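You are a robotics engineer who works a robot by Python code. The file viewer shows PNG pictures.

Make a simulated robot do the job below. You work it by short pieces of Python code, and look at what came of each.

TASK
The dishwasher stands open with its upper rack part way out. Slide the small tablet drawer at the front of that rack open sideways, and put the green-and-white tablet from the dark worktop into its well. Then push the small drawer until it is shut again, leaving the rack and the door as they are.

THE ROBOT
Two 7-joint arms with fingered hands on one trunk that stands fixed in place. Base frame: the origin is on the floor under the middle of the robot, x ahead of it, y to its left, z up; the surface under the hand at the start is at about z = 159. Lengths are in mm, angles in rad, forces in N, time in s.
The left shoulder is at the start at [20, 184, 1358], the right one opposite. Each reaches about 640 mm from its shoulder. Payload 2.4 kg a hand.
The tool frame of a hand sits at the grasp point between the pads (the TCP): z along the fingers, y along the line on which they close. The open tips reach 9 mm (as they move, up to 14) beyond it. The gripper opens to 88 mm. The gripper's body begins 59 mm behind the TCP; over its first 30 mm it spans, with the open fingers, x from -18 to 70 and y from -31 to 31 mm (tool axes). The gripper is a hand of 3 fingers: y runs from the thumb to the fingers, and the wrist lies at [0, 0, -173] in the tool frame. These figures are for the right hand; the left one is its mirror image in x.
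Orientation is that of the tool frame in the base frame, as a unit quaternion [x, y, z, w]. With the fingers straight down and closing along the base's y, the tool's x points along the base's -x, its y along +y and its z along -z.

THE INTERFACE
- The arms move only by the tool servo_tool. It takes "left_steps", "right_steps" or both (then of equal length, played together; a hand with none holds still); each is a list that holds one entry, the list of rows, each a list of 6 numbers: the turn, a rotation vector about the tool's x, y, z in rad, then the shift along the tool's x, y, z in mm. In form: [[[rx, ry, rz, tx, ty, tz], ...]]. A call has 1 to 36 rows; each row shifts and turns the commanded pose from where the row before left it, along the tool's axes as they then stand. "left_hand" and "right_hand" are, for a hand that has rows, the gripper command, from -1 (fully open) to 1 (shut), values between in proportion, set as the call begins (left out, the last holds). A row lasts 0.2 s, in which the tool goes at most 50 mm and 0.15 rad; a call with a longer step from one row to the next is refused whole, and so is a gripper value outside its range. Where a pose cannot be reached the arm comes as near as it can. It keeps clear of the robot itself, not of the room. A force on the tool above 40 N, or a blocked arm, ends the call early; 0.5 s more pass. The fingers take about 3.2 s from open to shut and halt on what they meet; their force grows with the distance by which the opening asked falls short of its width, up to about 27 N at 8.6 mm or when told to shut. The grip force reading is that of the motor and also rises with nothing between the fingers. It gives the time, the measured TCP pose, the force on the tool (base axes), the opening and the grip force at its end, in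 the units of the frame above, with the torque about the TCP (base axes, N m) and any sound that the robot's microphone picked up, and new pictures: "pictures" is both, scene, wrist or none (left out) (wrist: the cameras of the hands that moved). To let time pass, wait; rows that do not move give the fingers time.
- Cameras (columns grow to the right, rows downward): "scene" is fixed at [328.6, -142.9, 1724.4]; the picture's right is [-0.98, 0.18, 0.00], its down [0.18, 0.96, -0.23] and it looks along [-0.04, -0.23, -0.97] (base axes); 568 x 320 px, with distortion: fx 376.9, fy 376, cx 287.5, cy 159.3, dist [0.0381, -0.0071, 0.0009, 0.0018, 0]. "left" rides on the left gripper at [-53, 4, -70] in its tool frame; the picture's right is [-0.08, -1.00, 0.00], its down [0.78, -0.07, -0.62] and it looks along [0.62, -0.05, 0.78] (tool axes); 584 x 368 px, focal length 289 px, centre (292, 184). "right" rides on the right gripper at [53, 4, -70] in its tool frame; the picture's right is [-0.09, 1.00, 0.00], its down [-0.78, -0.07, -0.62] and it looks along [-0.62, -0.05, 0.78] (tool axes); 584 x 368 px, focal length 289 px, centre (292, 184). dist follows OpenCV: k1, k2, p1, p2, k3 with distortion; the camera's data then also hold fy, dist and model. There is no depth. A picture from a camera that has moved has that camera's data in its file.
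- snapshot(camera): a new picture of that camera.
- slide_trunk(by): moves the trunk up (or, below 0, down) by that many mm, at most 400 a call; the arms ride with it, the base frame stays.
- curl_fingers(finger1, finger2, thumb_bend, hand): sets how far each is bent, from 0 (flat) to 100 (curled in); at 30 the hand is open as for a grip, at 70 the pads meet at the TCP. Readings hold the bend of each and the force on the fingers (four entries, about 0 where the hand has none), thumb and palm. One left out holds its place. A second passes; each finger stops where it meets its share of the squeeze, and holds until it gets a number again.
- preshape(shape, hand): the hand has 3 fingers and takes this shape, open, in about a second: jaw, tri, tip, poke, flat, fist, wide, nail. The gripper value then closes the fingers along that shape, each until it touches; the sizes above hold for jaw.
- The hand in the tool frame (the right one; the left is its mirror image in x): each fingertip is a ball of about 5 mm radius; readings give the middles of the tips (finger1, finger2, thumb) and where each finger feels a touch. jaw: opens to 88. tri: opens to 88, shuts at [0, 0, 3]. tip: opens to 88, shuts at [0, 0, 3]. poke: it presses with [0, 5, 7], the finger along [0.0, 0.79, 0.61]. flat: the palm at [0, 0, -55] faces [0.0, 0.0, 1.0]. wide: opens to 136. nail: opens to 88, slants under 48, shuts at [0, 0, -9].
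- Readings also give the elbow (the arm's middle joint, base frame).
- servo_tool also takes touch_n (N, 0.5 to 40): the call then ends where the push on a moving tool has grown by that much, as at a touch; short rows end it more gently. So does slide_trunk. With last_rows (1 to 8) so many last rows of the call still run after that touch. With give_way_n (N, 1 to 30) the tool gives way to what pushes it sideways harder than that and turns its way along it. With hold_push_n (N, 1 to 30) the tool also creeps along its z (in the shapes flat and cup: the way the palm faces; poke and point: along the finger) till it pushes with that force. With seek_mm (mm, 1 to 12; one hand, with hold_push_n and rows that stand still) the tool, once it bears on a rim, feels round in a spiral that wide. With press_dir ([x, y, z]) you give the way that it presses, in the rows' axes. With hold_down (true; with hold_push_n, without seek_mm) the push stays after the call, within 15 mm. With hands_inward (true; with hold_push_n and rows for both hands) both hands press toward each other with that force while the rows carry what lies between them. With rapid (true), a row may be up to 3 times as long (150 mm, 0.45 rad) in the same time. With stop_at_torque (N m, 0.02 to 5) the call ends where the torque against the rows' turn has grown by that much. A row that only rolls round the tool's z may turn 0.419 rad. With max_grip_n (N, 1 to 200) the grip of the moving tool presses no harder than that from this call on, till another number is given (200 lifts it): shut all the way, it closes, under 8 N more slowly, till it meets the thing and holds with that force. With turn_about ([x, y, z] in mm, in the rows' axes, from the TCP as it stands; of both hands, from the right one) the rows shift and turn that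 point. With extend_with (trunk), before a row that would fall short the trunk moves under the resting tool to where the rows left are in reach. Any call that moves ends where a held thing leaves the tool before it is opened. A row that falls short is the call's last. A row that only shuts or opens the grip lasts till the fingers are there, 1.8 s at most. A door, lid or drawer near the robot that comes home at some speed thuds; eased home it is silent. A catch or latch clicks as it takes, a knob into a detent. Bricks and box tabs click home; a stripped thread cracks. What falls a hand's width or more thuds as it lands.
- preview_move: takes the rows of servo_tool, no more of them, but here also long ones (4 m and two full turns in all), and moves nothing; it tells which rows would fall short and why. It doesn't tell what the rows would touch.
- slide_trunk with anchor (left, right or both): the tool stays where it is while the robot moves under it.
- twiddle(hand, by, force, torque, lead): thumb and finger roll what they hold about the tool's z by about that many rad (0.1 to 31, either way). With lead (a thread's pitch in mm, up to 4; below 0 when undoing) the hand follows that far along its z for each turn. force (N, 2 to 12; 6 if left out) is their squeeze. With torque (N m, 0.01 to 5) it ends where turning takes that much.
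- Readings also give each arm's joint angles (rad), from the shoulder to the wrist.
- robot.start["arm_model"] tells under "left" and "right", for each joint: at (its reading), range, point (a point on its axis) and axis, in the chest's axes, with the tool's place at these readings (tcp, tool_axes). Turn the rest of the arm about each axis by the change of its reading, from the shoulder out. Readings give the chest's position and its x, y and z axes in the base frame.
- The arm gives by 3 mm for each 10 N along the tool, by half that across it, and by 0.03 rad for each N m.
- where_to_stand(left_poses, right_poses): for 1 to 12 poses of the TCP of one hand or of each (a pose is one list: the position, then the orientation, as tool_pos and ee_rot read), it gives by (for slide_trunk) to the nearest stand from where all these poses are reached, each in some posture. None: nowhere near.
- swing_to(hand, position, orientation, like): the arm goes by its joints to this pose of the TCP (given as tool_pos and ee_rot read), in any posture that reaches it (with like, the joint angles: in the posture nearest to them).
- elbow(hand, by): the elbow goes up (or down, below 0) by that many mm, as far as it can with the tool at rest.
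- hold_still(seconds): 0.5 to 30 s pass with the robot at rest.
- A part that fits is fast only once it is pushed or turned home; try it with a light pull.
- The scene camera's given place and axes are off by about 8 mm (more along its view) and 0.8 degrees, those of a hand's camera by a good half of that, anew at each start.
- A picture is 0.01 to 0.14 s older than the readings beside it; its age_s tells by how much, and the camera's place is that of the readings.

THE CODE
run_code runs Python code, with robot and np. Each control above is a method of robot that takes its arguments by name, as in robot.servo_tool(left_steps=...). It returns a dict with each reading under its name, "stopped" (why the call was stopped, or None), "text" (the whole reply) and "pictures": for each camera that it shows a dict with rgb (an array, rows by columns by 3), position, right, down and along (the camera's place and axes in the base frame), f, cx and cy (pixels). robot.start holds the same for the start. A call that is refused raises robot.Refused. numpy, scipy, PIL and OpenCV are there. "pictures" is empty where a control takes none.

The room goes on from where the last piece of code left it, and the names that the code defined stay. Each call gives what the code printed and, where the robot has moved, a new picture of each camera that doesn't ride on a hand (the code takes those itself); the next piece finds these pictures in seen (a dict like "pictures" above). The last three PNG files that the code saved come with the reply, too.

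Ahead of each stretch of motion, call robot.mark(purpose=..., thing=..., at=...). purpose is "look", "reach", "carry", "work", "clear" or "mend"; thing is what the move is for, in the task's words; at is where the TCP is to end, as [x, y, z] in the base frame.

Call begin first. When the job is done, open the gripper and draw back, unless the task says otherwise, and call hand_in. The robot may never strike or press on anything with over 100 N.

Request:
begin()

```text
The code runs in /workdir/runs/start0.
t: 0.0
left_tool_pos: [273.5, -21.2, 1171.5]
left_ee_rot: [0.0, 1.0, 0.0, -0.001]
left_ft_force: [0.0, 0.0, -0.1]
left_ft_torque: [0.01, 0.03, -0.01]
left_gripper_width: 87.8
left_finger_force: 0.1
left_shape: jaw
left_bend: [30.0, 30.0, 30.0]
left_finger forces: [0.0, 0.0, 0.0, 0.0, 0.0, 0.1]
left_fingertips: [[-7.5, 49.4, 3.7], [7.5, 49.1, 3.8], [0.4, -50.1, 2.6]]
left_joint angles: [1.972, 0.066, 1.101, 1.798, 1.908, 1.08, -0.023]
left_elbow: [248.4, 176.1, 1439.7]
right_tool_pos: [108.6, -451.2, 1133.4]
right_ee_rot: [0.0, 1.0, 0.0, 0.0]
right_ft_force: [-0.2, 1.0, -0.1]
right_ft_torque: [-0.01, 0.01, -0.01]
right_gripper_width: 87.7
right_finger_force: 0.0
right_shape: jaw
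right_bend: [30.0, 30.0, 30.0]
right_finger forces: [0.0, 0.0, 0.1, 0.0, 0.0, 0.0]
right_fingertips: [[8.2, 49.1, 4.0], [-8.2, 48.6, 3.9], [0.3, -50.8, 3.7]]
right_joint angles: [2.232, 0.504, -1.155, 2.037, -1.913, 0.693, -0.679]
right_elbow: [181.4, -320.2, 1470.5]
trunk travel left (down, up): [-571.0, 259.0]
chest position: [-0.5, -1.6, 1358.7]
chest axes: [[1.0, -0.0002, 0.0006], [0.0002, 1.0, 0.0002], [-0.0006, -0.0002, 1.0]]
at 0 s; pictures: scene
```

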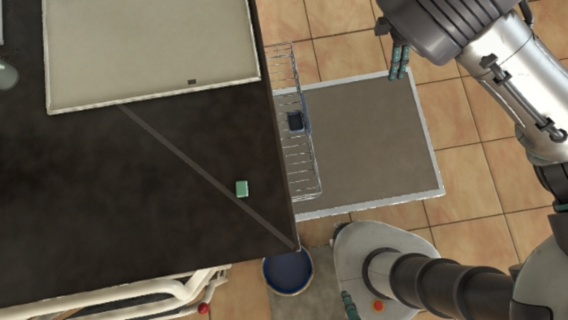

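```python
import numpy as np, cv2
from PIL import Image
print(robot.start.keys())
print(robot.start['arm_model'])
def save(p,name,s=2):
    im=Image.fromarray(p['rgb']); im=im.resize((im.width*s,im.height*s),Image.LANCZOS); im.save(name)
P={}
for c in ['scene','left','right']:
    r=robot.snapshot(camera=c)
    p=r['pictures'][c]; P[c]=p
    print(c,{k:v for k,v in p.items() if k!='rgb'})
    save(p,c+'.png',3 if c=='scene' else 2)
```

```text
dict_keys(['stopped', 'text', 't', 'left_tool_pos', 'left_ee_rot', 'left_ft_force', 'left_ft_torque', 'left_gripper_width', 'left_finger_force', 'left_shape', 'left_bend', 'left_finger forces', 'left_fingertips', 'left_joint angles', 'left_elbow', 'right_tool_pos', 'right_ee_rot', 'right_ft_force', 'right_ft_torque', 'right_gripper_width', 'right_finger_force', 'right_shape', 'right_bend', 'right_finger forces', 'right_fingertips', 'right_joint angles', 'right_elbow', 'trunk travel left (down, up)', 'chest position', 'chest axes', 'pictures', 'arm_model'])
{'left': {'at': [1.97275, 0.06632, 1.10165, 1.79751, 1.90799, 1.08088, -0.02182], 'range': [[-1.15192, 2.96706], [-0.40143, 2.56563], [-2.56563, 2.56563], [0.03491, 2.51327], [-2.86234, 2.86234], [-2.00713, 2.00713], [-3.00197, 3.00197]], 'point': [[20.8, 123.5, 0.1], [20.8, 184.7, 0.0], [86.7, 189.4, 28.0], [246.5, 177.2, 83.0], [272.7, 111.3, 57.4], [275.5, -21.1, -13.2], [275.4, -21.1, -68.2]], 'axis': [[0.0, -1.0, 0.0002], [-0.3907, 0.0002, 0.9205], [-0.9185, -0.0664, -0.3898], [0.3209, 0.4509, -0.8329], [-0.0187, 0.8823, 0.4704], [0.9998, 0.0214, -0.0005], [0.0005, 0.0003, 1.0]], 'slides': [False, False, False, False, False, False, False], 'tcp': [275.4, -21.2, -186.3], 'tool_axes': [[-1.0, 0.0005, 0.0005], [0.0005, 1.0, -0.0003], [-0.0005, -0.0003, -1.0]]}, 'right': {'at':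 [2.23228, 0.50492, -1.15576, 2.0375, -1.91288, 0.69359, -0.67911], 'range': [[-1.15192, 2.96706], [-0.40143, 2.56563], [-2.56563, 2.56563], [0.03491, 2.51327], [-2.86234, 2.86234], [-2.00713, 2.00713], [-3.00197, 3.00197]], 'point': [[20.8, -122.8, 0.1], [20.8, -184.0, 0.1], [70.3, -218.7, 38.7], [183.4, -320.7, 113.2], [169.9, -376.6, 64.5], [109.6, -451.3, -50.9], [109.5, -451.3, -105.9]], 'axis': [[0.0, -1.0, 0.0002], [0.6139, -0.0002, -0.7894], [0.6909, -0.4837, 0.5374], [0.7157, 0.3527, -0.6028], [-0.402, -0.4977, -0.7686], [0.7781, -0.6282, -0.0002], [-0.0005, -0.0004, -1.0]], 'slides': [False, False, False, False, False, False, False], 'tcp': [109.5, -451.4, -224.0], 'tool_axes': [[-1.0, 0.0, 0.0005], [0.0, 1.0, -0.0004], [-0.0005, -0.0004, -1.0]]}}
scene {'position': array([ 328.6, -142.9, 1724.4]), 'right': array([-0.9833,  0.1818,  0.    ]), 'down': array([ 0.1768,  0.956 , -0.2341]), 'along': array([-0.0426, -0.2302, -0.9722]), 'f': 376.9, 'cx': 287.5, 'cy': 159.3, 'fy': 376.0, 'dist': array([ 0.0381, -0.0071,  0.0009,  0.0018,  0.    ]), 'model': 'radial', 'age_s': 0.083}
left {'position': array([ 326.8,  -17.6, 1242.1]), 'right': array([ 8.450e-02, -9.965e-01,  5.000e-04]), 'down': array([-0.7813, -0.066 ,  0.6207]), 'along': array([-0.6184, -0.0528, -0.7841]), 'f': 288.8, 'cx': 292.0, 'cy': 184.0, 'age_s': 0.03}
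right {'position': array([  55.7, -447. , 1202.7]), 'right': array([ 0.085 ,  0.9964, -0.001 ]), 'down': array([ 0.7797, -0.0658,  0.6227]), 'along': array([ 0.6204, -0.0537, -0.7824]), 'f': 288.8, 'cx': 292.0, 'cy': 184.0, 'age_s': 0.032}
at 0 s; pictures: scene.png, left.png, right.png
```

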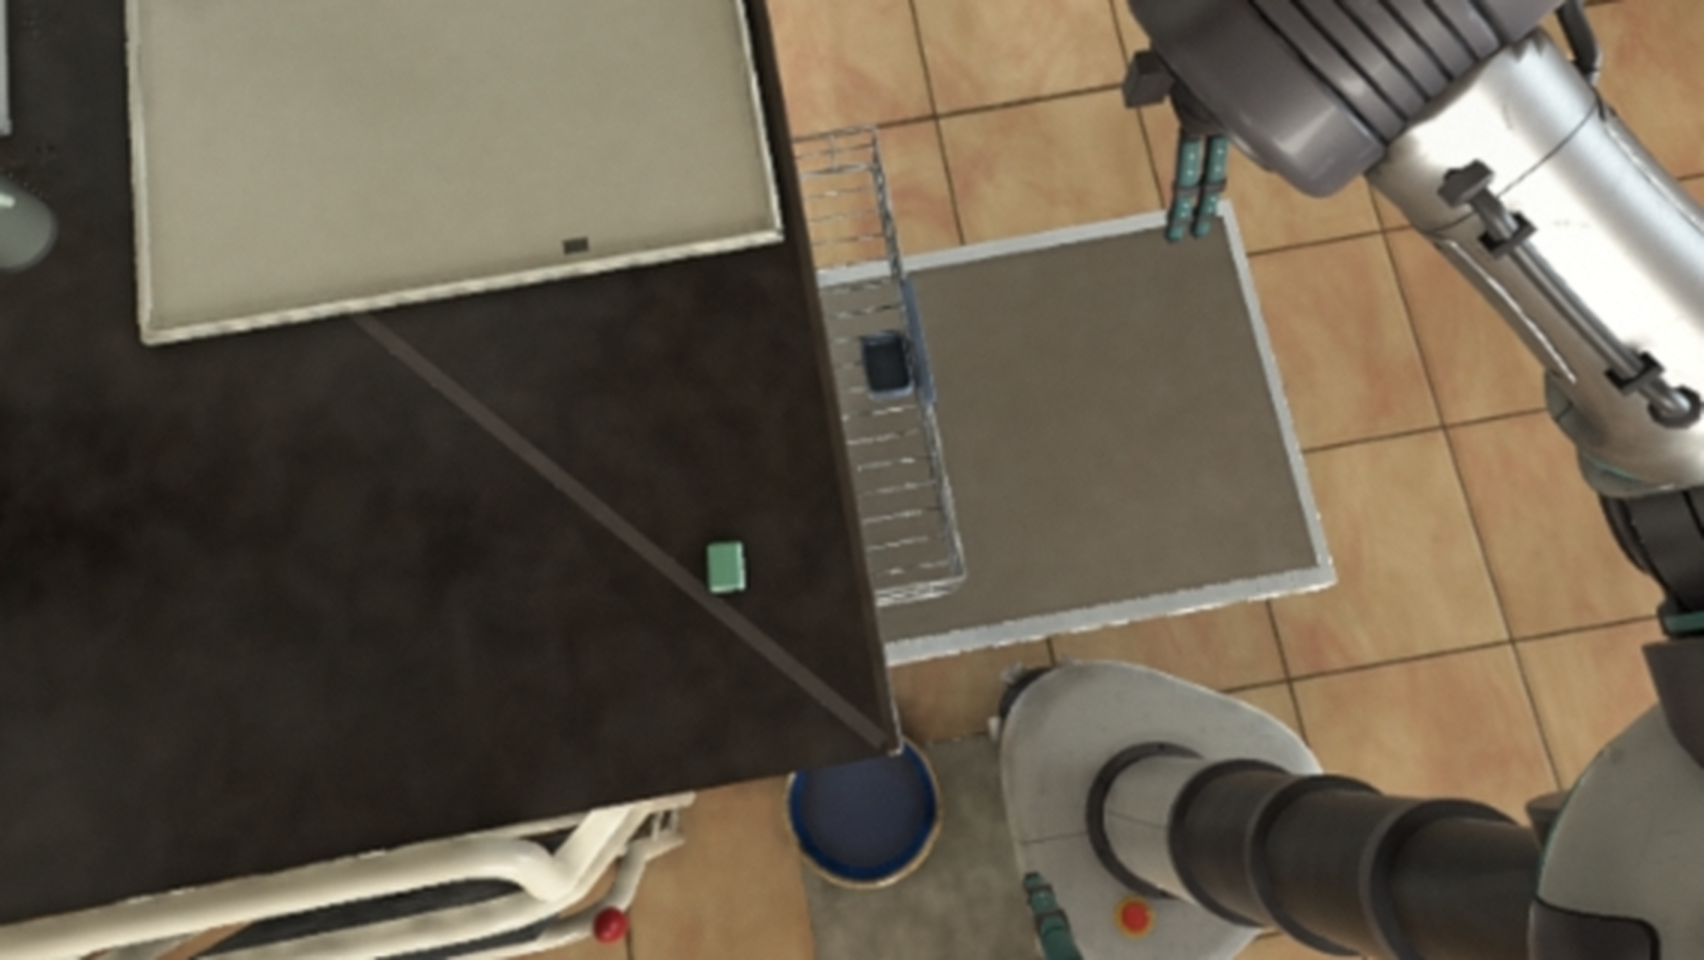

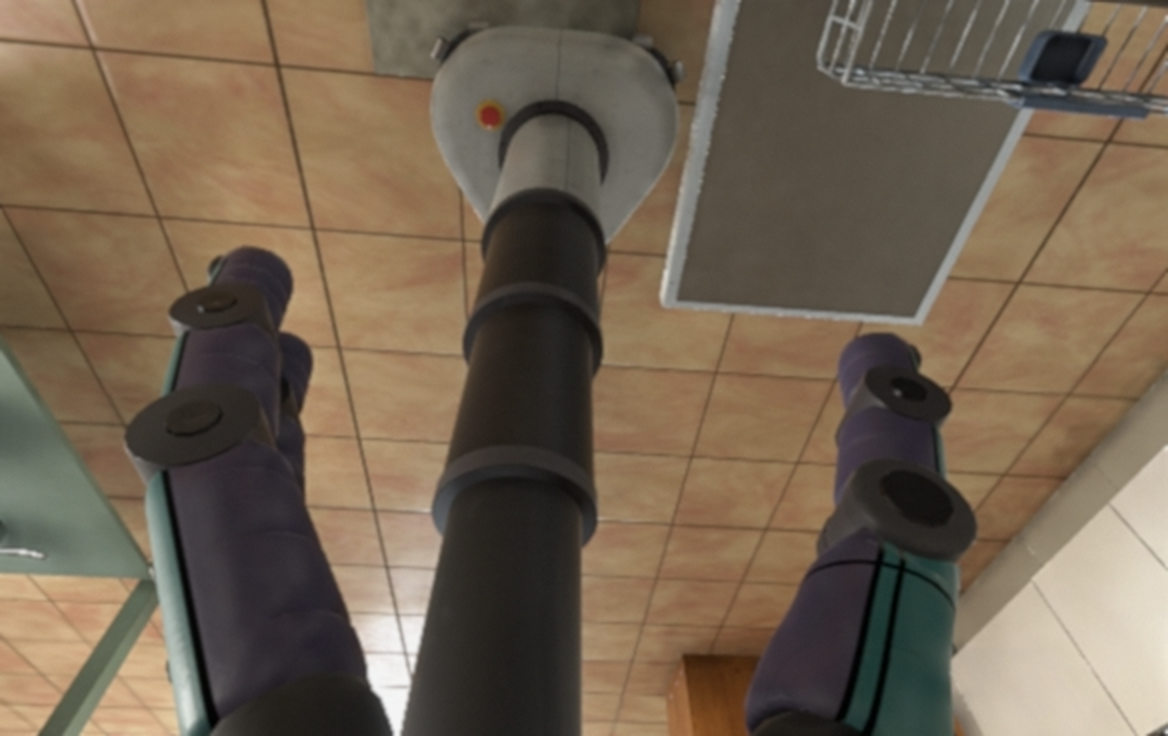

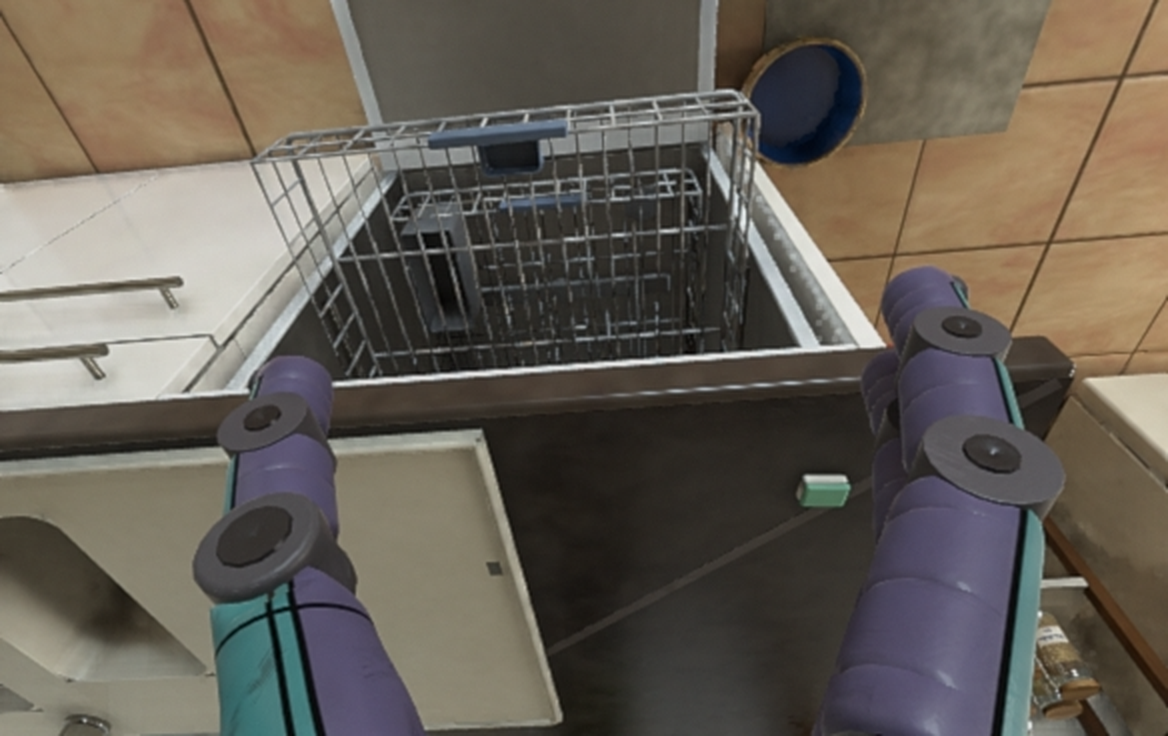

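```python
def crop(p,box,name,s=10):
    im=Image.fromarray(p['rgb']).crop(box); im=im.resize((im.width*s,im.height*s),Image.BICUBIC); im.save(name)
def avg(c,n=8):
    a=[]
    for i in range(n):
        p=robot.snapshot(camera=c)['pictures'][c]; a.append(p['rgb'].astype(float))
    p=dict(p); p['rgb']=np.mean(a,0).round().astype(np.uint8); return p
def gam(p,g=0.6):
    q=dict(p); q['rgb']=(255*(p['rgb']/255.)**g).astype(np.uint8); return q
for c in P: P[c]=avg(c,4)
crop(gam(P['scene']),(260,80,340,160),'a.png',12)
crop(gam(P['left']),(484,0,584,80),'b.png',12)
crop(gam(P['right']),(200,40,300,120),'c.png',12)
```

```text
at 0 s; pictures: a.png, b.png, c.png
```

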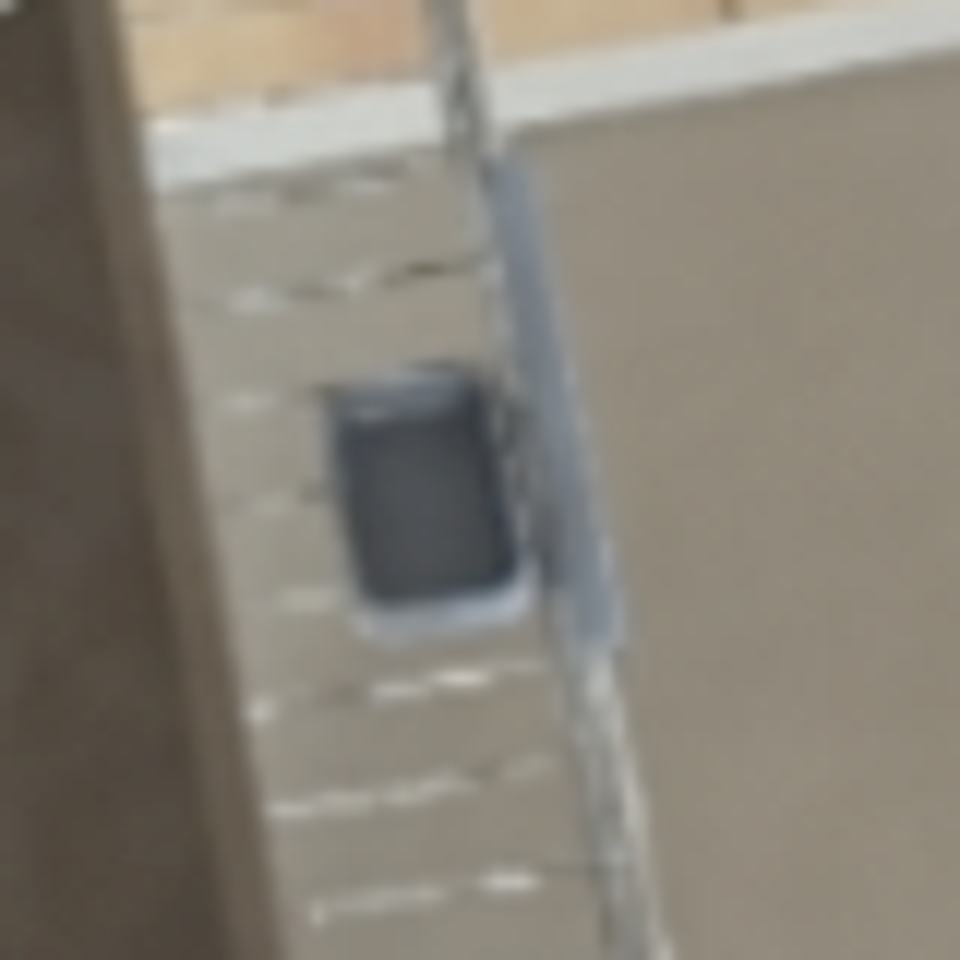

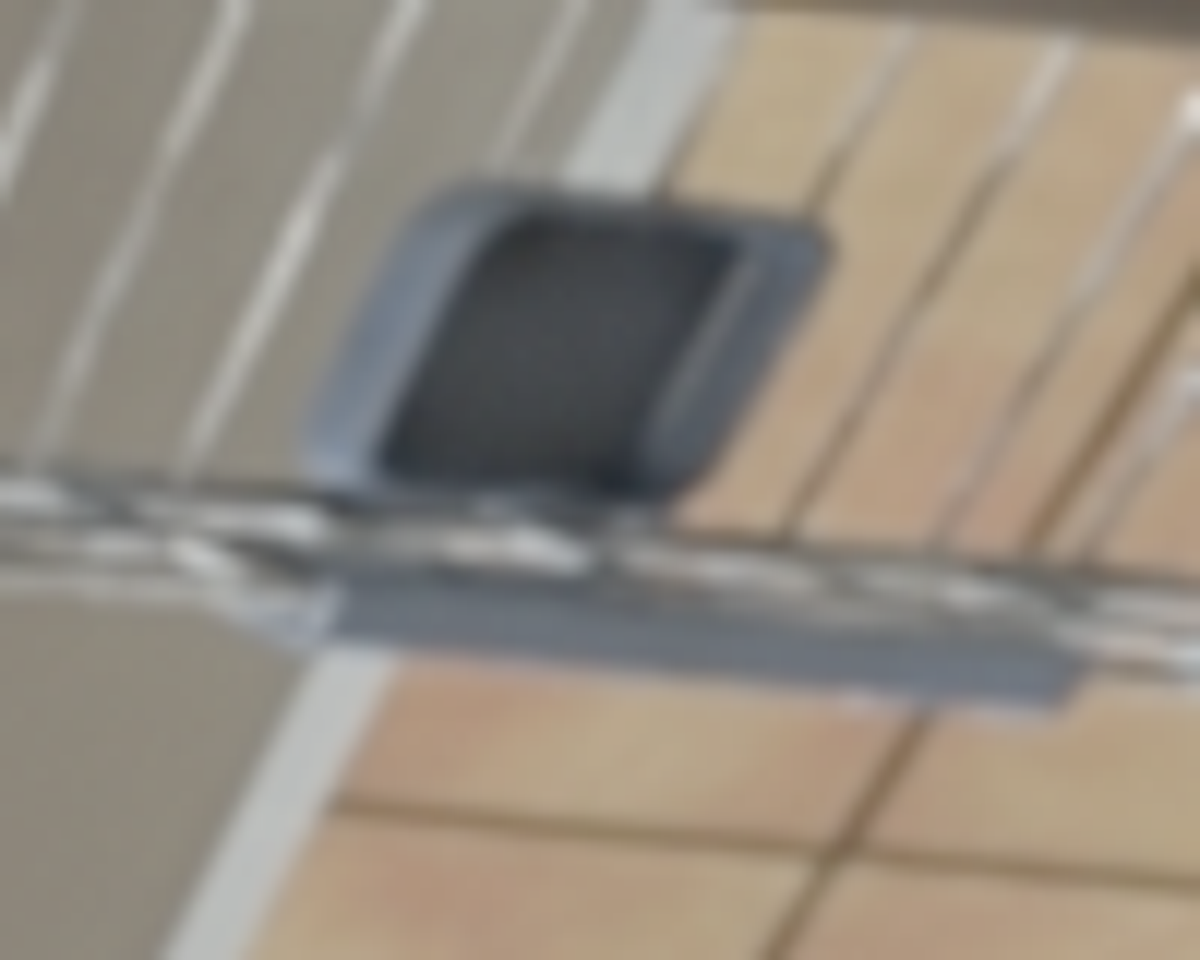

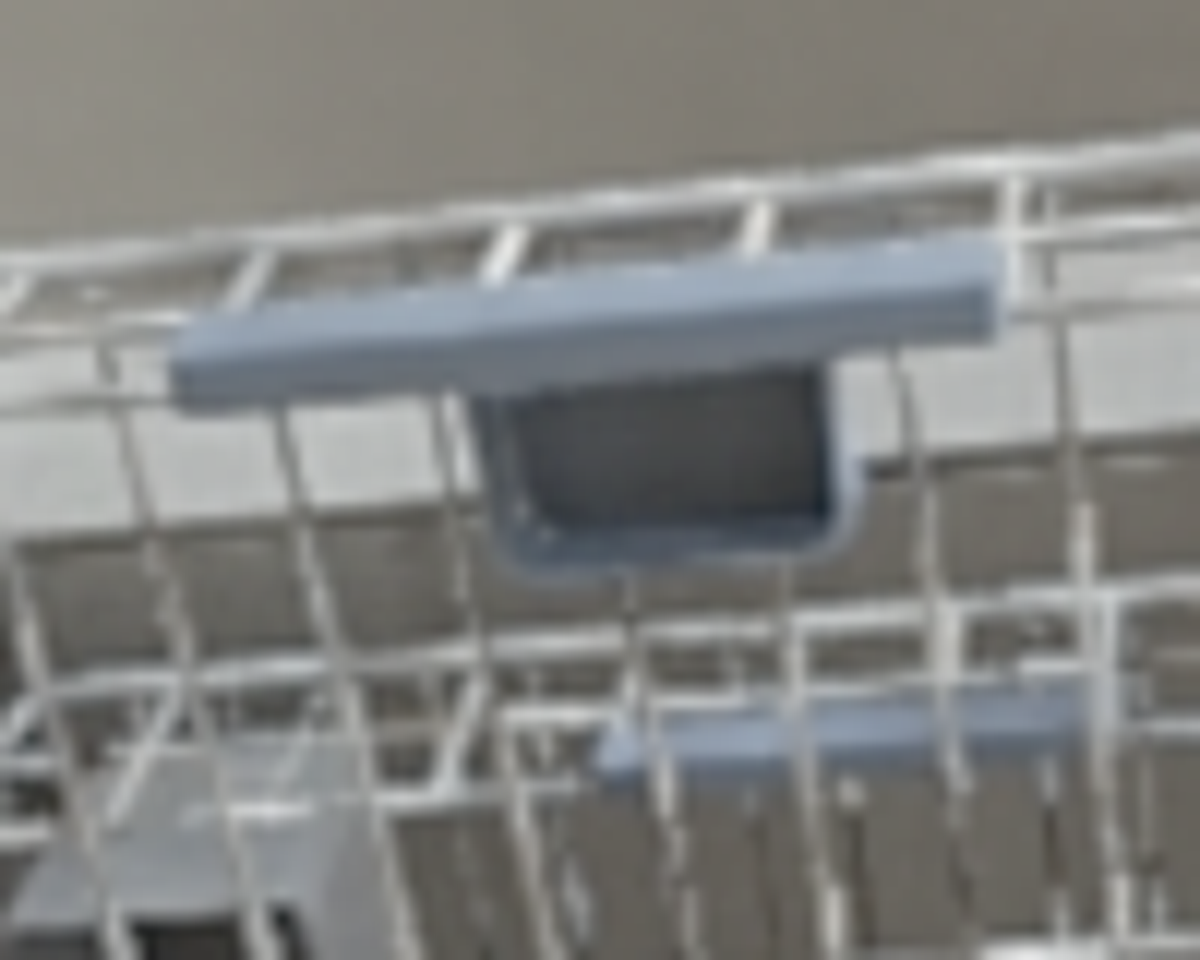

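```python
def ray(p,uv):
    u,v=uv
    fx=p['f']; fy=p.get('fy',fx)
    if 'dist' in p:
        K=np.array([[fx,0,p['cx']],[0,fy,p['cy']],[0,0,1]])
        x,y=cv2.undistortPoints(np.array([[[u,v]]],float),K,np.array(p['dist'],float))[0,0]
    else: x,y=(u-p['cx'])/fx,(v-p['cy'])/fy
    d=x*np.array(p['right'])+y*np.array(p['down'])+np.array(p['along'])
    return np.array(p['position'],float),d/np.linalg.norm(d)
def tri(*obs):
    A=np.zeros((3,3));b=np.zeros(3);R=[]
    for p,uv in obs:
        o,d=ray(p,uv);M=np.eye(3)-np.outer(d,d);A+=M;b+=M@o;R.append((o,M))
    X=np.linalg.solve(A,b)
    return X.round(1),[round(float(np.linalg.norm(M@(X-o))),1) for o,M in R]
def atz(p,uv,z):
    o,d=ray(p,uv);return (o+d*(z-o[2])/d[2]).round(1)
def proj(p,X):
    X=np.atleast_2d(X)-p['position']
    c=np.stack([X@p['right'],X@p['down'],X@p['along']],1)
    K=np.array([[p['f'],0,p['cx']],[0,p.get('fy',p['f']),p['cy']],[0,0,1]])
    return cv2.projectPoints(c,np.zeros(3),np.zeros(3),K,np.array(p.get('dist',np.zeros(5)),float))[0][:,0]
S,L,R_=P['scene'],P['left'],P['right']
s=lambda x,y:(S,(260+x/12-.5,80+y/12-.5))
l=lambda x,y:(L,(484+x/12-.5,y/12-.5))
r=lambda x,y:(R_,(200+x/12-.5,40+y/12-.5))
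print('handle +y end top outer',tri(s(620,650),l(325,645),r(995,280)))
print('handle -y end top outer',tri(s(530,155),l(1065,705),r(175,365)))
print('box inner corner +y',tri(s(365,605),l(510,205)))
print('box inner corner -y',tri(s(325,385),l(830,235)))
print('box outer corner +y',tri(s(525,575),l(380,480)))
print('tablet',tri((S,(726/3-.5,566/3-.5)),(R_,(824/2-.5,494/2-.5))))
print('rack corner +y',tri((S,(963/3-.5,580/3-.5)),(R_,(757/2-.5,113/2-.5)),(L,(845/2-.5,82/2-.5))))
print('rack corner -y',tri((S,(875/3-.5,128/3-.5)),(R_,(252/2-.5,163/2-.5))))
print('sink corner',tri((S,(782/3-.5,238/3-.5)),(R_,(482/2-.5,432/2-.5))))
print('sink mark',tri((S,(575/3-.5,245/3-.5)),(R_,(493/2-.5,568/2-.5))))
print('worktop corner',tri((S,(897/3-.5,752/3-.5)),(R_,(1072/2-.5,365/2-.5))))
crop(gam(S),(222,168,262,208),'a.png',20)
crop(gam(R_),(390,225,435,265),'b.png',20)
```

```text
handle +y end top outer (array([ 206.8, -472.5,  626.6]), [12.3, 5.7, 11.3])
handle -y end top outer (array([ 206.6, -605.1,  628.8]), [14.5, 9.3, 12.1])
box inner corner +y (array([ 259.3, -518.8,  544.7]), [8.3, 8.3])
box inner corner -y (array([ 258.1, -588.5,  531.7]), [8.7, 8.7])
box outer corner +y (array([ 215.1, -519.3,  546.3]), [8.6, 8.6])
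tablet (array([ 405.7, -293.7,  923.5]), [6.8, 6.8])
rack corner +y (array([ 213.6, -290.2,  615.1]), [11.4, 10.4, 4.2])
rack corner -y (array([ 205.2, -751.8,  689.5]), [3.7, 3.7])
sink corner (array([ 321.3, -535.3,  925.5]), [4.1, 4.1])
sink mark (array([ 477.2, -556.9,  927.4]), [3.8, 3.8])
worktop corner (array([ 311.2, -143.4,  903.8]), [7.2, 7.2])
at 0 s; pictures: a.png, b.png
```

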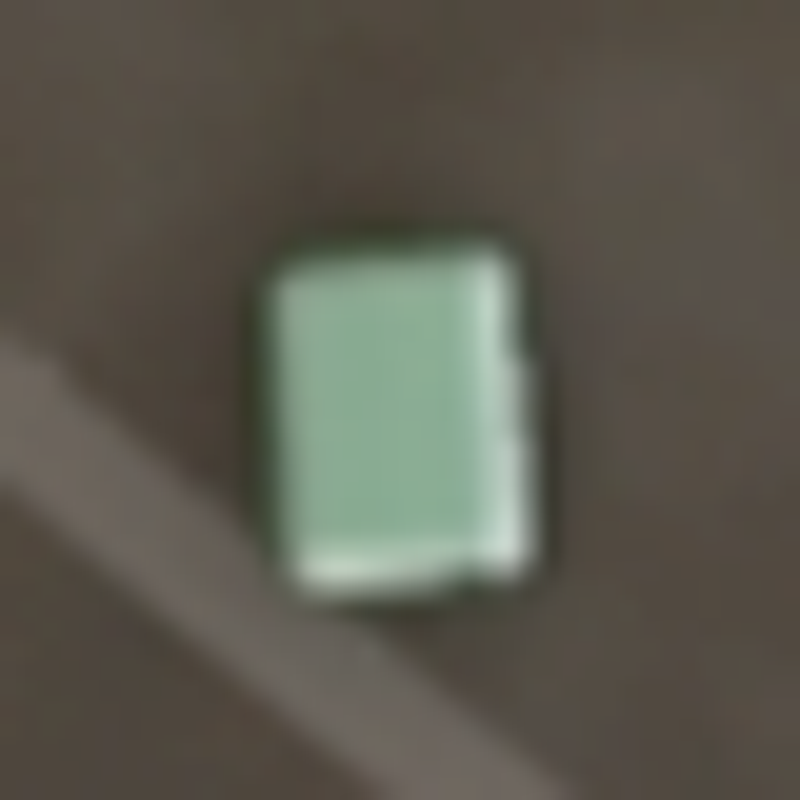

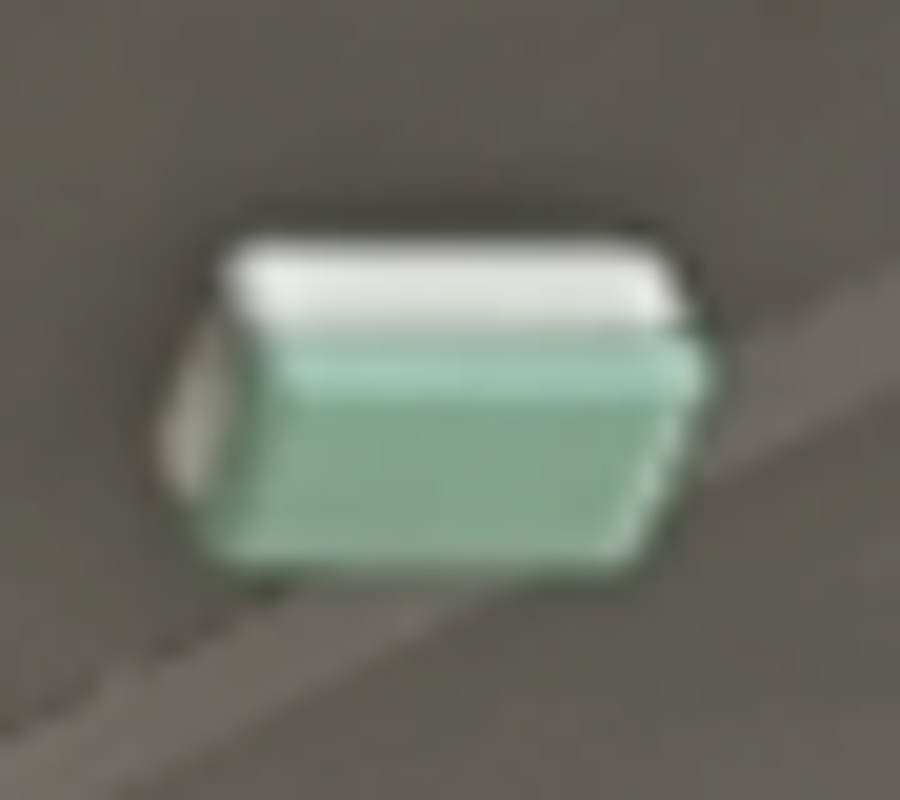

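```python
from scipy.spatial.transform import Rotation as Rot
q0=[0,1,0,0]
for ps in ([[237,-553,560]],[[237,-620,560]],[[237,-650,560]],[[237,-480,560]],[[406,-294,915]],[[190,-540,800]]):
    r_=robot.where_to_stand(right_poses=[p+q0 for p in ps]); print(ps,r_['text'])
crop(gam(R_,0.8),(115,30,395,200),'a.png',6)
crop(gam(S,0.8),(250,30,350,230),'b.png',6)
crop(gam(L,0.8),(400,0,584,80),'c.png',8)
```

```text
[[237, -553, 560]] by: None
[[237, -620, 560]] by: None
[[237, -650, 560]] by: None
[[237, -480, 560]] by: -500.0
[[406, -294, 915]] by: -300.0
[[190, -540, 800]] by: -400.0
at 0 s; pictures: scene, a.png, b.png, c.png
```

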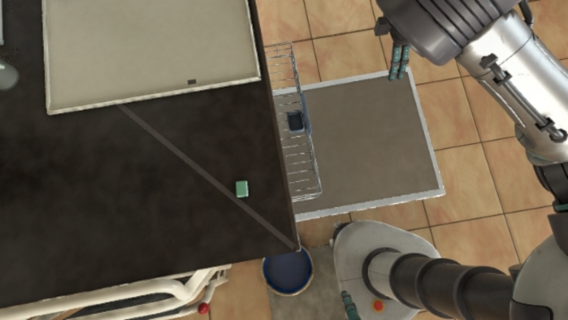

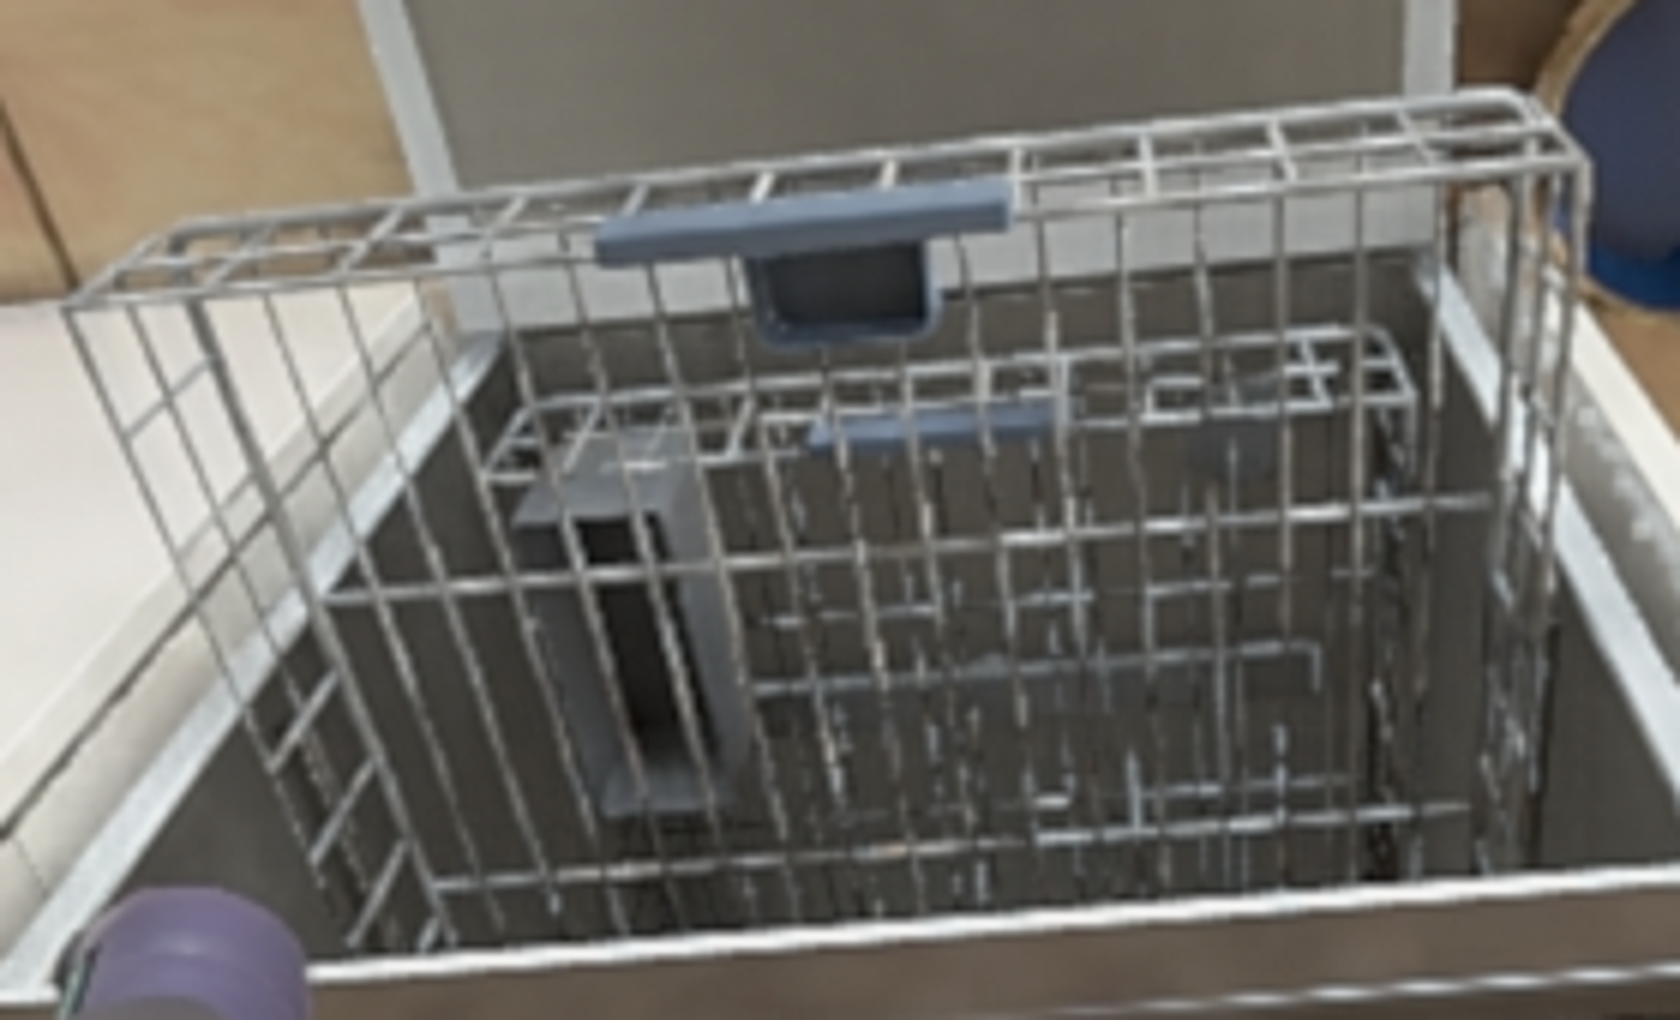

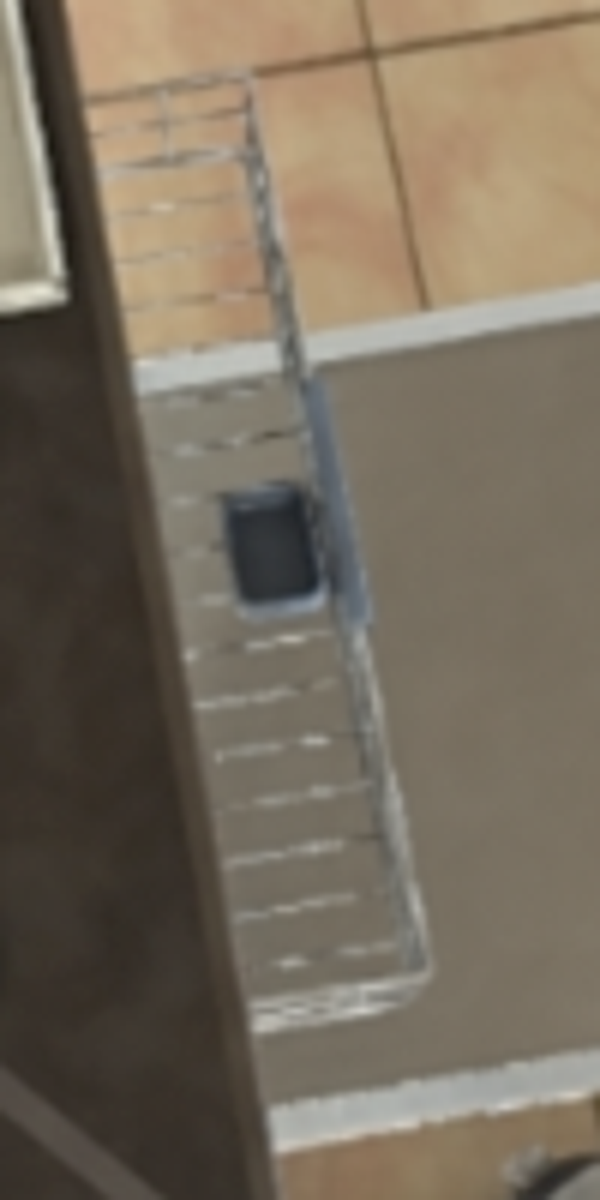

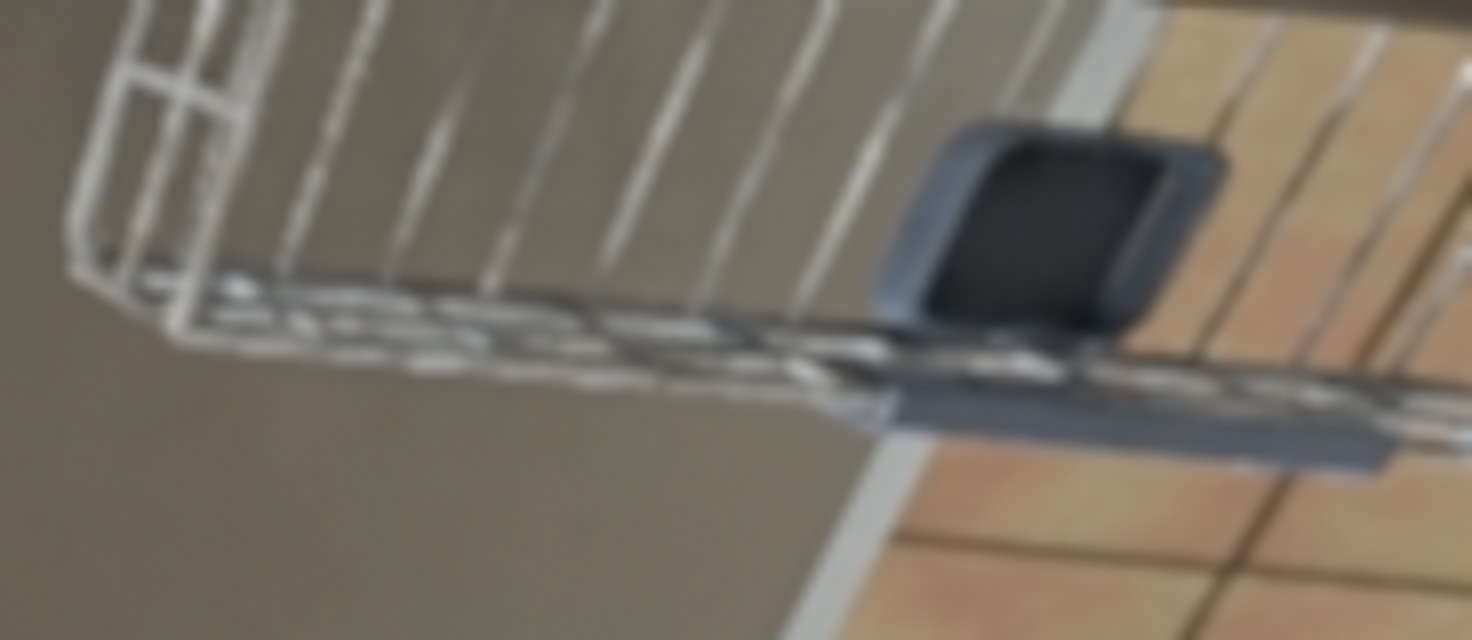

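```python
AM=robot.start['arm_model']
ch=np.array(robot.start['chest position'])
im=cv2.resize(gam(S,0.8)['rgb'],None,fx=3,fy=3,interpolation=cv2.INTER_CUBIC)
im=cv2.copyMakeBorder(im,200,200,0,200,cv2.BORDER_CONSTANT)
for h in ['left','right']:
    pts=np.array(AM[h]['point']+[AM[h]['tcp']])+ch
    T=np.array(robot.start[h+'_tool_pos']);Rm=Rot.from_quat(robot.start[h+'_ee_rot']).as_matrix()
    pts=np.vstack([pts,T+np.array(robot.start[h+'_fingertips'])@Rm.T,P[h]['position']])
    uv=proj(S,pts)
    for i,(u,v) in enumerate(uv):
        c=(int((u+.5)*3),int((v+.5)*3)+200)
        cv2.circle(im,c,4,(255,0,0),-1);cv2.putText(im,str(i),c,0,0.8,(255,255,0),2)
    print(uv.round(1), ((pts-S['position'])@S['along']).round())
Image.fromarray(im).save('a.png')
```

```text
[[743.  526.5]
 [781.4 624.4]
 [742.3 693.5]
 [558.9 847.5]
 [452.8 650.5]
 [370.9 375.4]
 [359.6 358.2]
 [343.2 333.5]
 [346.8 375.4]
 [357.9 372.9]
 [336.4 295.1]
 [309.  360.2]] [308. 294. 263. 205. 244. 343. 396. 511. 504. 505. 526. 440.]
[[613.7 211.2]
 [589.  149.6]
 [554.2 111.7]
 [432.  -20.3]
 [410.6 -37.2]
 [413.  -26.9]
 [400.3   1.1]
 [380.1  45.3]
 [391.3  72.5]
 [381.8  73.8]
 [373.3  22.1]
 [425.5  19.5]] [364. 378. 347. 293. 354. 486. 539. 654. 648. 647. 670. 589.]
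at 0 s; pictures: a.png
```

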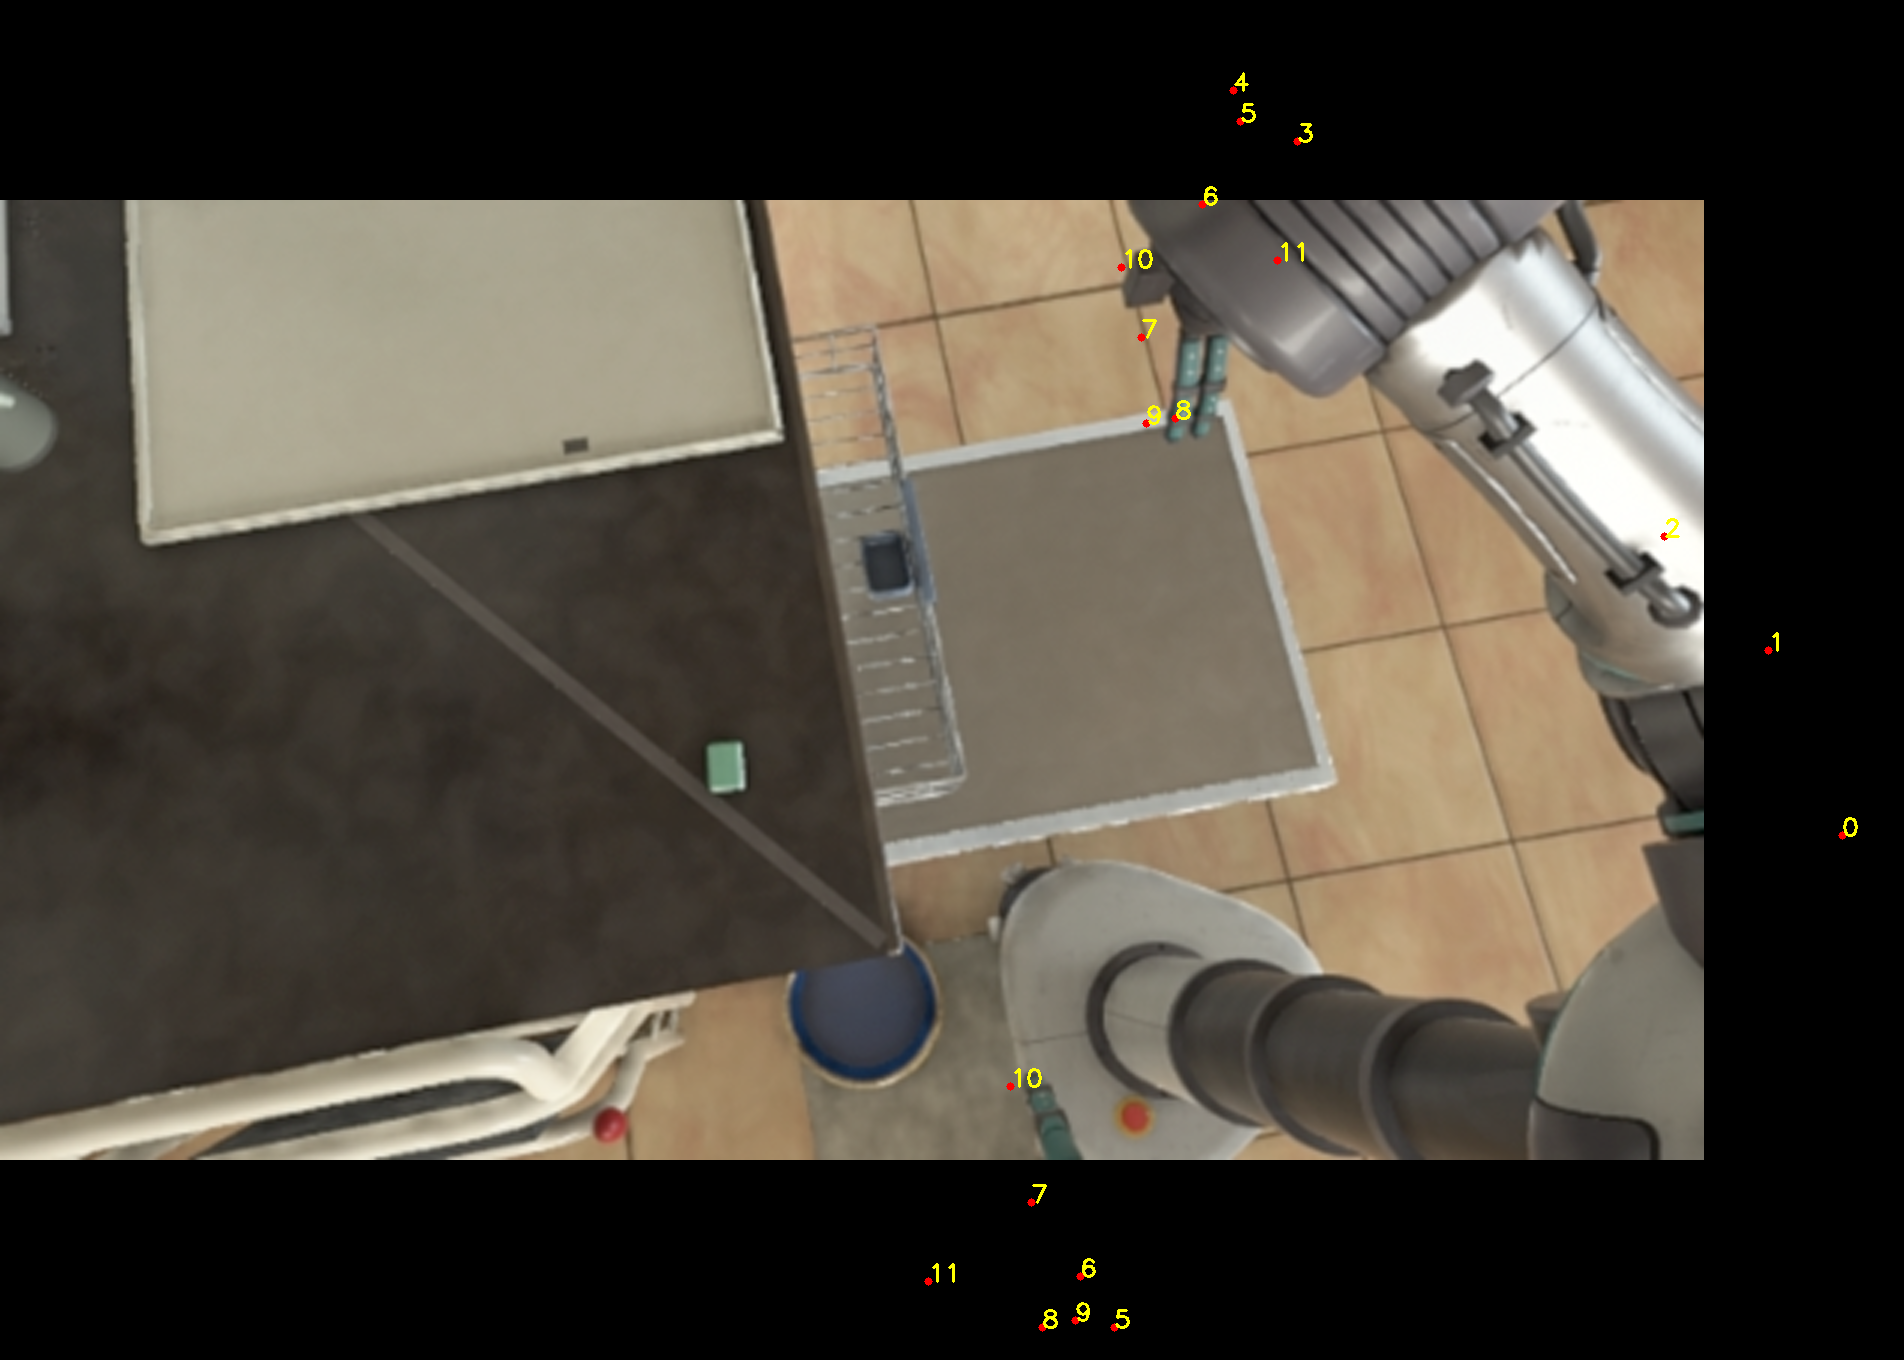

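```python
from scipy.optimize import least_squares
for c in P: P[c]['cam']=c
def adj(p,d):
    q=dict(p); M=np.stack([p['right'],p['down'],p['along']],1)
    q['position']=np.array(p['position'])+M@d[3:6]
    M=M@Rot.from_rotvec(d[:3]).as_matrix()
    q['right'],q['down'],q['along']=M.T
    return q
CAL={c:np.zeros(6) for c in P}
def cal(p): return adj(p,CAL[p['cam']])
def BA(feats,verbose=True):
    names=list(feats); cams=['scene','left','right']
    sig={'scene':np.array([.01]*3+[6,6,10]),'left':np.array([.006]*3+[3,3,5]),'right':np.array([.006]*3+[3,3,5])}
    X0=[]
    for n in names:
        f=feats[n]; X0.append(f['X'] if 'X' in f else tri(*f['o'])[0])
    def res(x):
        D={c:x[6*i:6*i+6]*sig[c] for i,c in enumerate(cams)}
        out=list(x[:18]);cache={}
        for i,n in enumerate(names):
            f=feats[n];X=x[18+3*i:21+3*i]
            for p,uv in f['o']:
                if id(p) not in cache: cache[id(p)]=adj(p,D[p['cam']])
                out+=list((proj(cache[id(p)],X)[0]-uv)/f.get('s',0.6))
            if 'X' in f: out+=list((X-f['X'])/1.0)
            if 'z' in f: out.append((X[2]-f['z'])/f.get('zs',2))
        return np.array(out)
    sol=least_squares(res,np.r_[np.zeros(18),np.ravel(X0)],loss='soft_l1',f_scale=2)
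    x=sol.x
    for i,c in enumerate(cams): CAL[c]=x[6*i:6*i+6]*sig[c]; print(c,np.degrees(CAL[c][:3]).round(2),CAL[c][3:].round(1))
    out={}
    for i,n in enumerate(names):
        X=x[18+3*i:21+3*i];out[n]=X
        if verbose: print(n,X.round(1),[tuple((proj(cal(p),X)[0]-uv).round(1).tolist()) for p,uv in feats[n]['o']])
    return out
def px(p,x,y,s=1,o=(0,0)): return (p,np.array([o[0]+x/s-.5,o[1]+y/s-.5]))
def tipw(rd,h,i): return np.array(rd[h+'_tool_pos'])+Rot.from_quat(rd[h+'_ee_rot']).apply(rd[h+'_fingertips'][i])
st=robot.start
F={
'rf1':dict(o=[px(S,1201,230,3)],X=tipw(st,'right',0)),
'rf2':dict(o=[px(S,1175,233,3)],X=tipw(st,'right',1)),
'lth':dict(o=[px(S,1034,884,3)],X=tipw(st,'left',2)),
'rack+y':dict(o=[px(S,428,970,6,(250,30)),px(L,178,335,8,(400,0)),px(R_,1585,160,6,(115,30))]),
'rack-y':dict(o=[px(S,250,73,6,(250,30)),px(R_,68,308,6,(115,30))]),
'h+y':dict(o=[s(620,650),l(325,645),r(995,280)]),
'h-y':dict(o=[s(530,155),l(1065,705),r(175,365)]),
'door+y':dict(o=[px(S,1335,578,3),px(L,665,306,2)],z=159,zs=8),
'door-y':dict(o=[px(S,1228,200,3),px(L,922,324,2)],z=159,zs=8),
'b+y':dict(o=[s(365,605),l(510,205)],s=1),
'b-y':dict(o=[s(325,385),l(830,235)],s=1),
'bo+y':dict(o=[s(525,575),l(380,480)],s=1),
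'tab':dict(o=[px(S,380,405,20,(222,168)),px(R_,455,480,20,(390,225))]),
'sinkc':dict(o=[px(S,782,238,3),px(R_,482,432,2)],s=1),
'sinkm':dict(o=[px(S,575,245,3),px(R_,493,568,2)]),
'tile1':dict(o=[px(S,1441,427,3),px(L,1105,141,2)],z=0),
}
# check which floor tile corners match
for uv in [(937,117),(1383,233),(1441,427),(1511,640),(1289,680)]: print('S',uv,atz(*px(S,*uv,3),0))
for uv in [(1107,141),(1020,282),(718,372),(276,66),(314,229),(93,47),(463,240)]: print('L',uv,atz(*px(L,*uv,2),0))
for uv in [(1122,77),(1057,237),(894,256)]: print('R',uv,atz(*px(R_,*uv,2),0))
del F['tile1']
X=BA(F)
```

```text
S (937, 117) [   16.7 -1151.2     0. ]
S (1383, 233) [-657.7 -806.4    0. ]
S (1441, 427) [-651.8 -470.5    0. ]
S (1511, 640) [-652.8 -132.3   -0. ]
S (1289, 680) [-314.3 -132.6    0. ]
L (1107, 141) [   44.7 -1137.3     0. ]
L (1020, 282) [ -292.1 -1140.9     0. ]
L (718, 372) [-632.5 -467.2    0. ]
L (276, 66) [ 42.8 558.6   0. ]
L (314, 229) [-296.   554.7    0. ]
L (93, 47) [ 46.8 897.4   0. ]
L (463, 240) [-294.7  214.5    0. ]
R (1122, 77) [390.  545.2   0. ]
R (1057, 237) [720.6 560.8   0. ]
R (894, 256) [738.1 207.3   0. ]
scene [-0.21 -0.69 -0.58] [ -8.2  -4.2 -11.8]
left [0.14 0.49 0.01] [ 1.8 -0.5 -1.7]
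right [ 0.18 -0.03  0.07] [ 0.  -0.6 -1.4]
rf1 [ 100.6 -401.8 1129.2] [(0.1, -0.2)]
rf2 [ 116.4 -402.4 1129.6] [(-0.3, -0.1)]
lth [ 273.1  -71.5 1168.9] [(0.0, 0.1)]
rack+y [ 219.6 -294.4  615.3] [(0.2, 0.3), (0.2, -0.1), (-0.0, -0.1)]
rack-y [ 222.7 -798.3  618. ] [(0.0, 0.2), (-0.1, 0.0)]
h+y [ 214.9 -479.4  620.8] [(0.1, -1.1), (-0.3, -0.1), (0.2, 0.2)]
h-y [ 216.2 -614.8  619. ] [(-0.6, 0.3), (0.2, 0.2), (0.0, -0.3)]
door+y [-332.9 -265.1  156.8] [(-0.1, 0.2), (0.2, 0.2)]
door-y [-326.4 -850.2  160.6] [(0.1, -0.1), (-0.0, -0.2)]
b+y [ 274.7 -519.5  556.9] [(0.2, -0.0), (0.0, -0.1)]
b-y [ 274.2 -589.4  543.3] [(0.1, -0.0), (0.0, -0.1)]
bo+y [ 231.2 -519.5  560. ] [(-0.1, 0.0), (-0.0, 0.0)]
tab [ 423.7 -292.8  915.3] [(0.1, 0.1), (-0.1, 0.0)]
sinkc [ 341.4 -546.9  904.5] [(0.1, 0.4), (-0.2, 0.1)]
sinkm [ 503.7 -568.   909.7] [(-0.0, -0.2), (0.1, -0.1)]
at 0 s; pictures: none, as the robot has not moved
```

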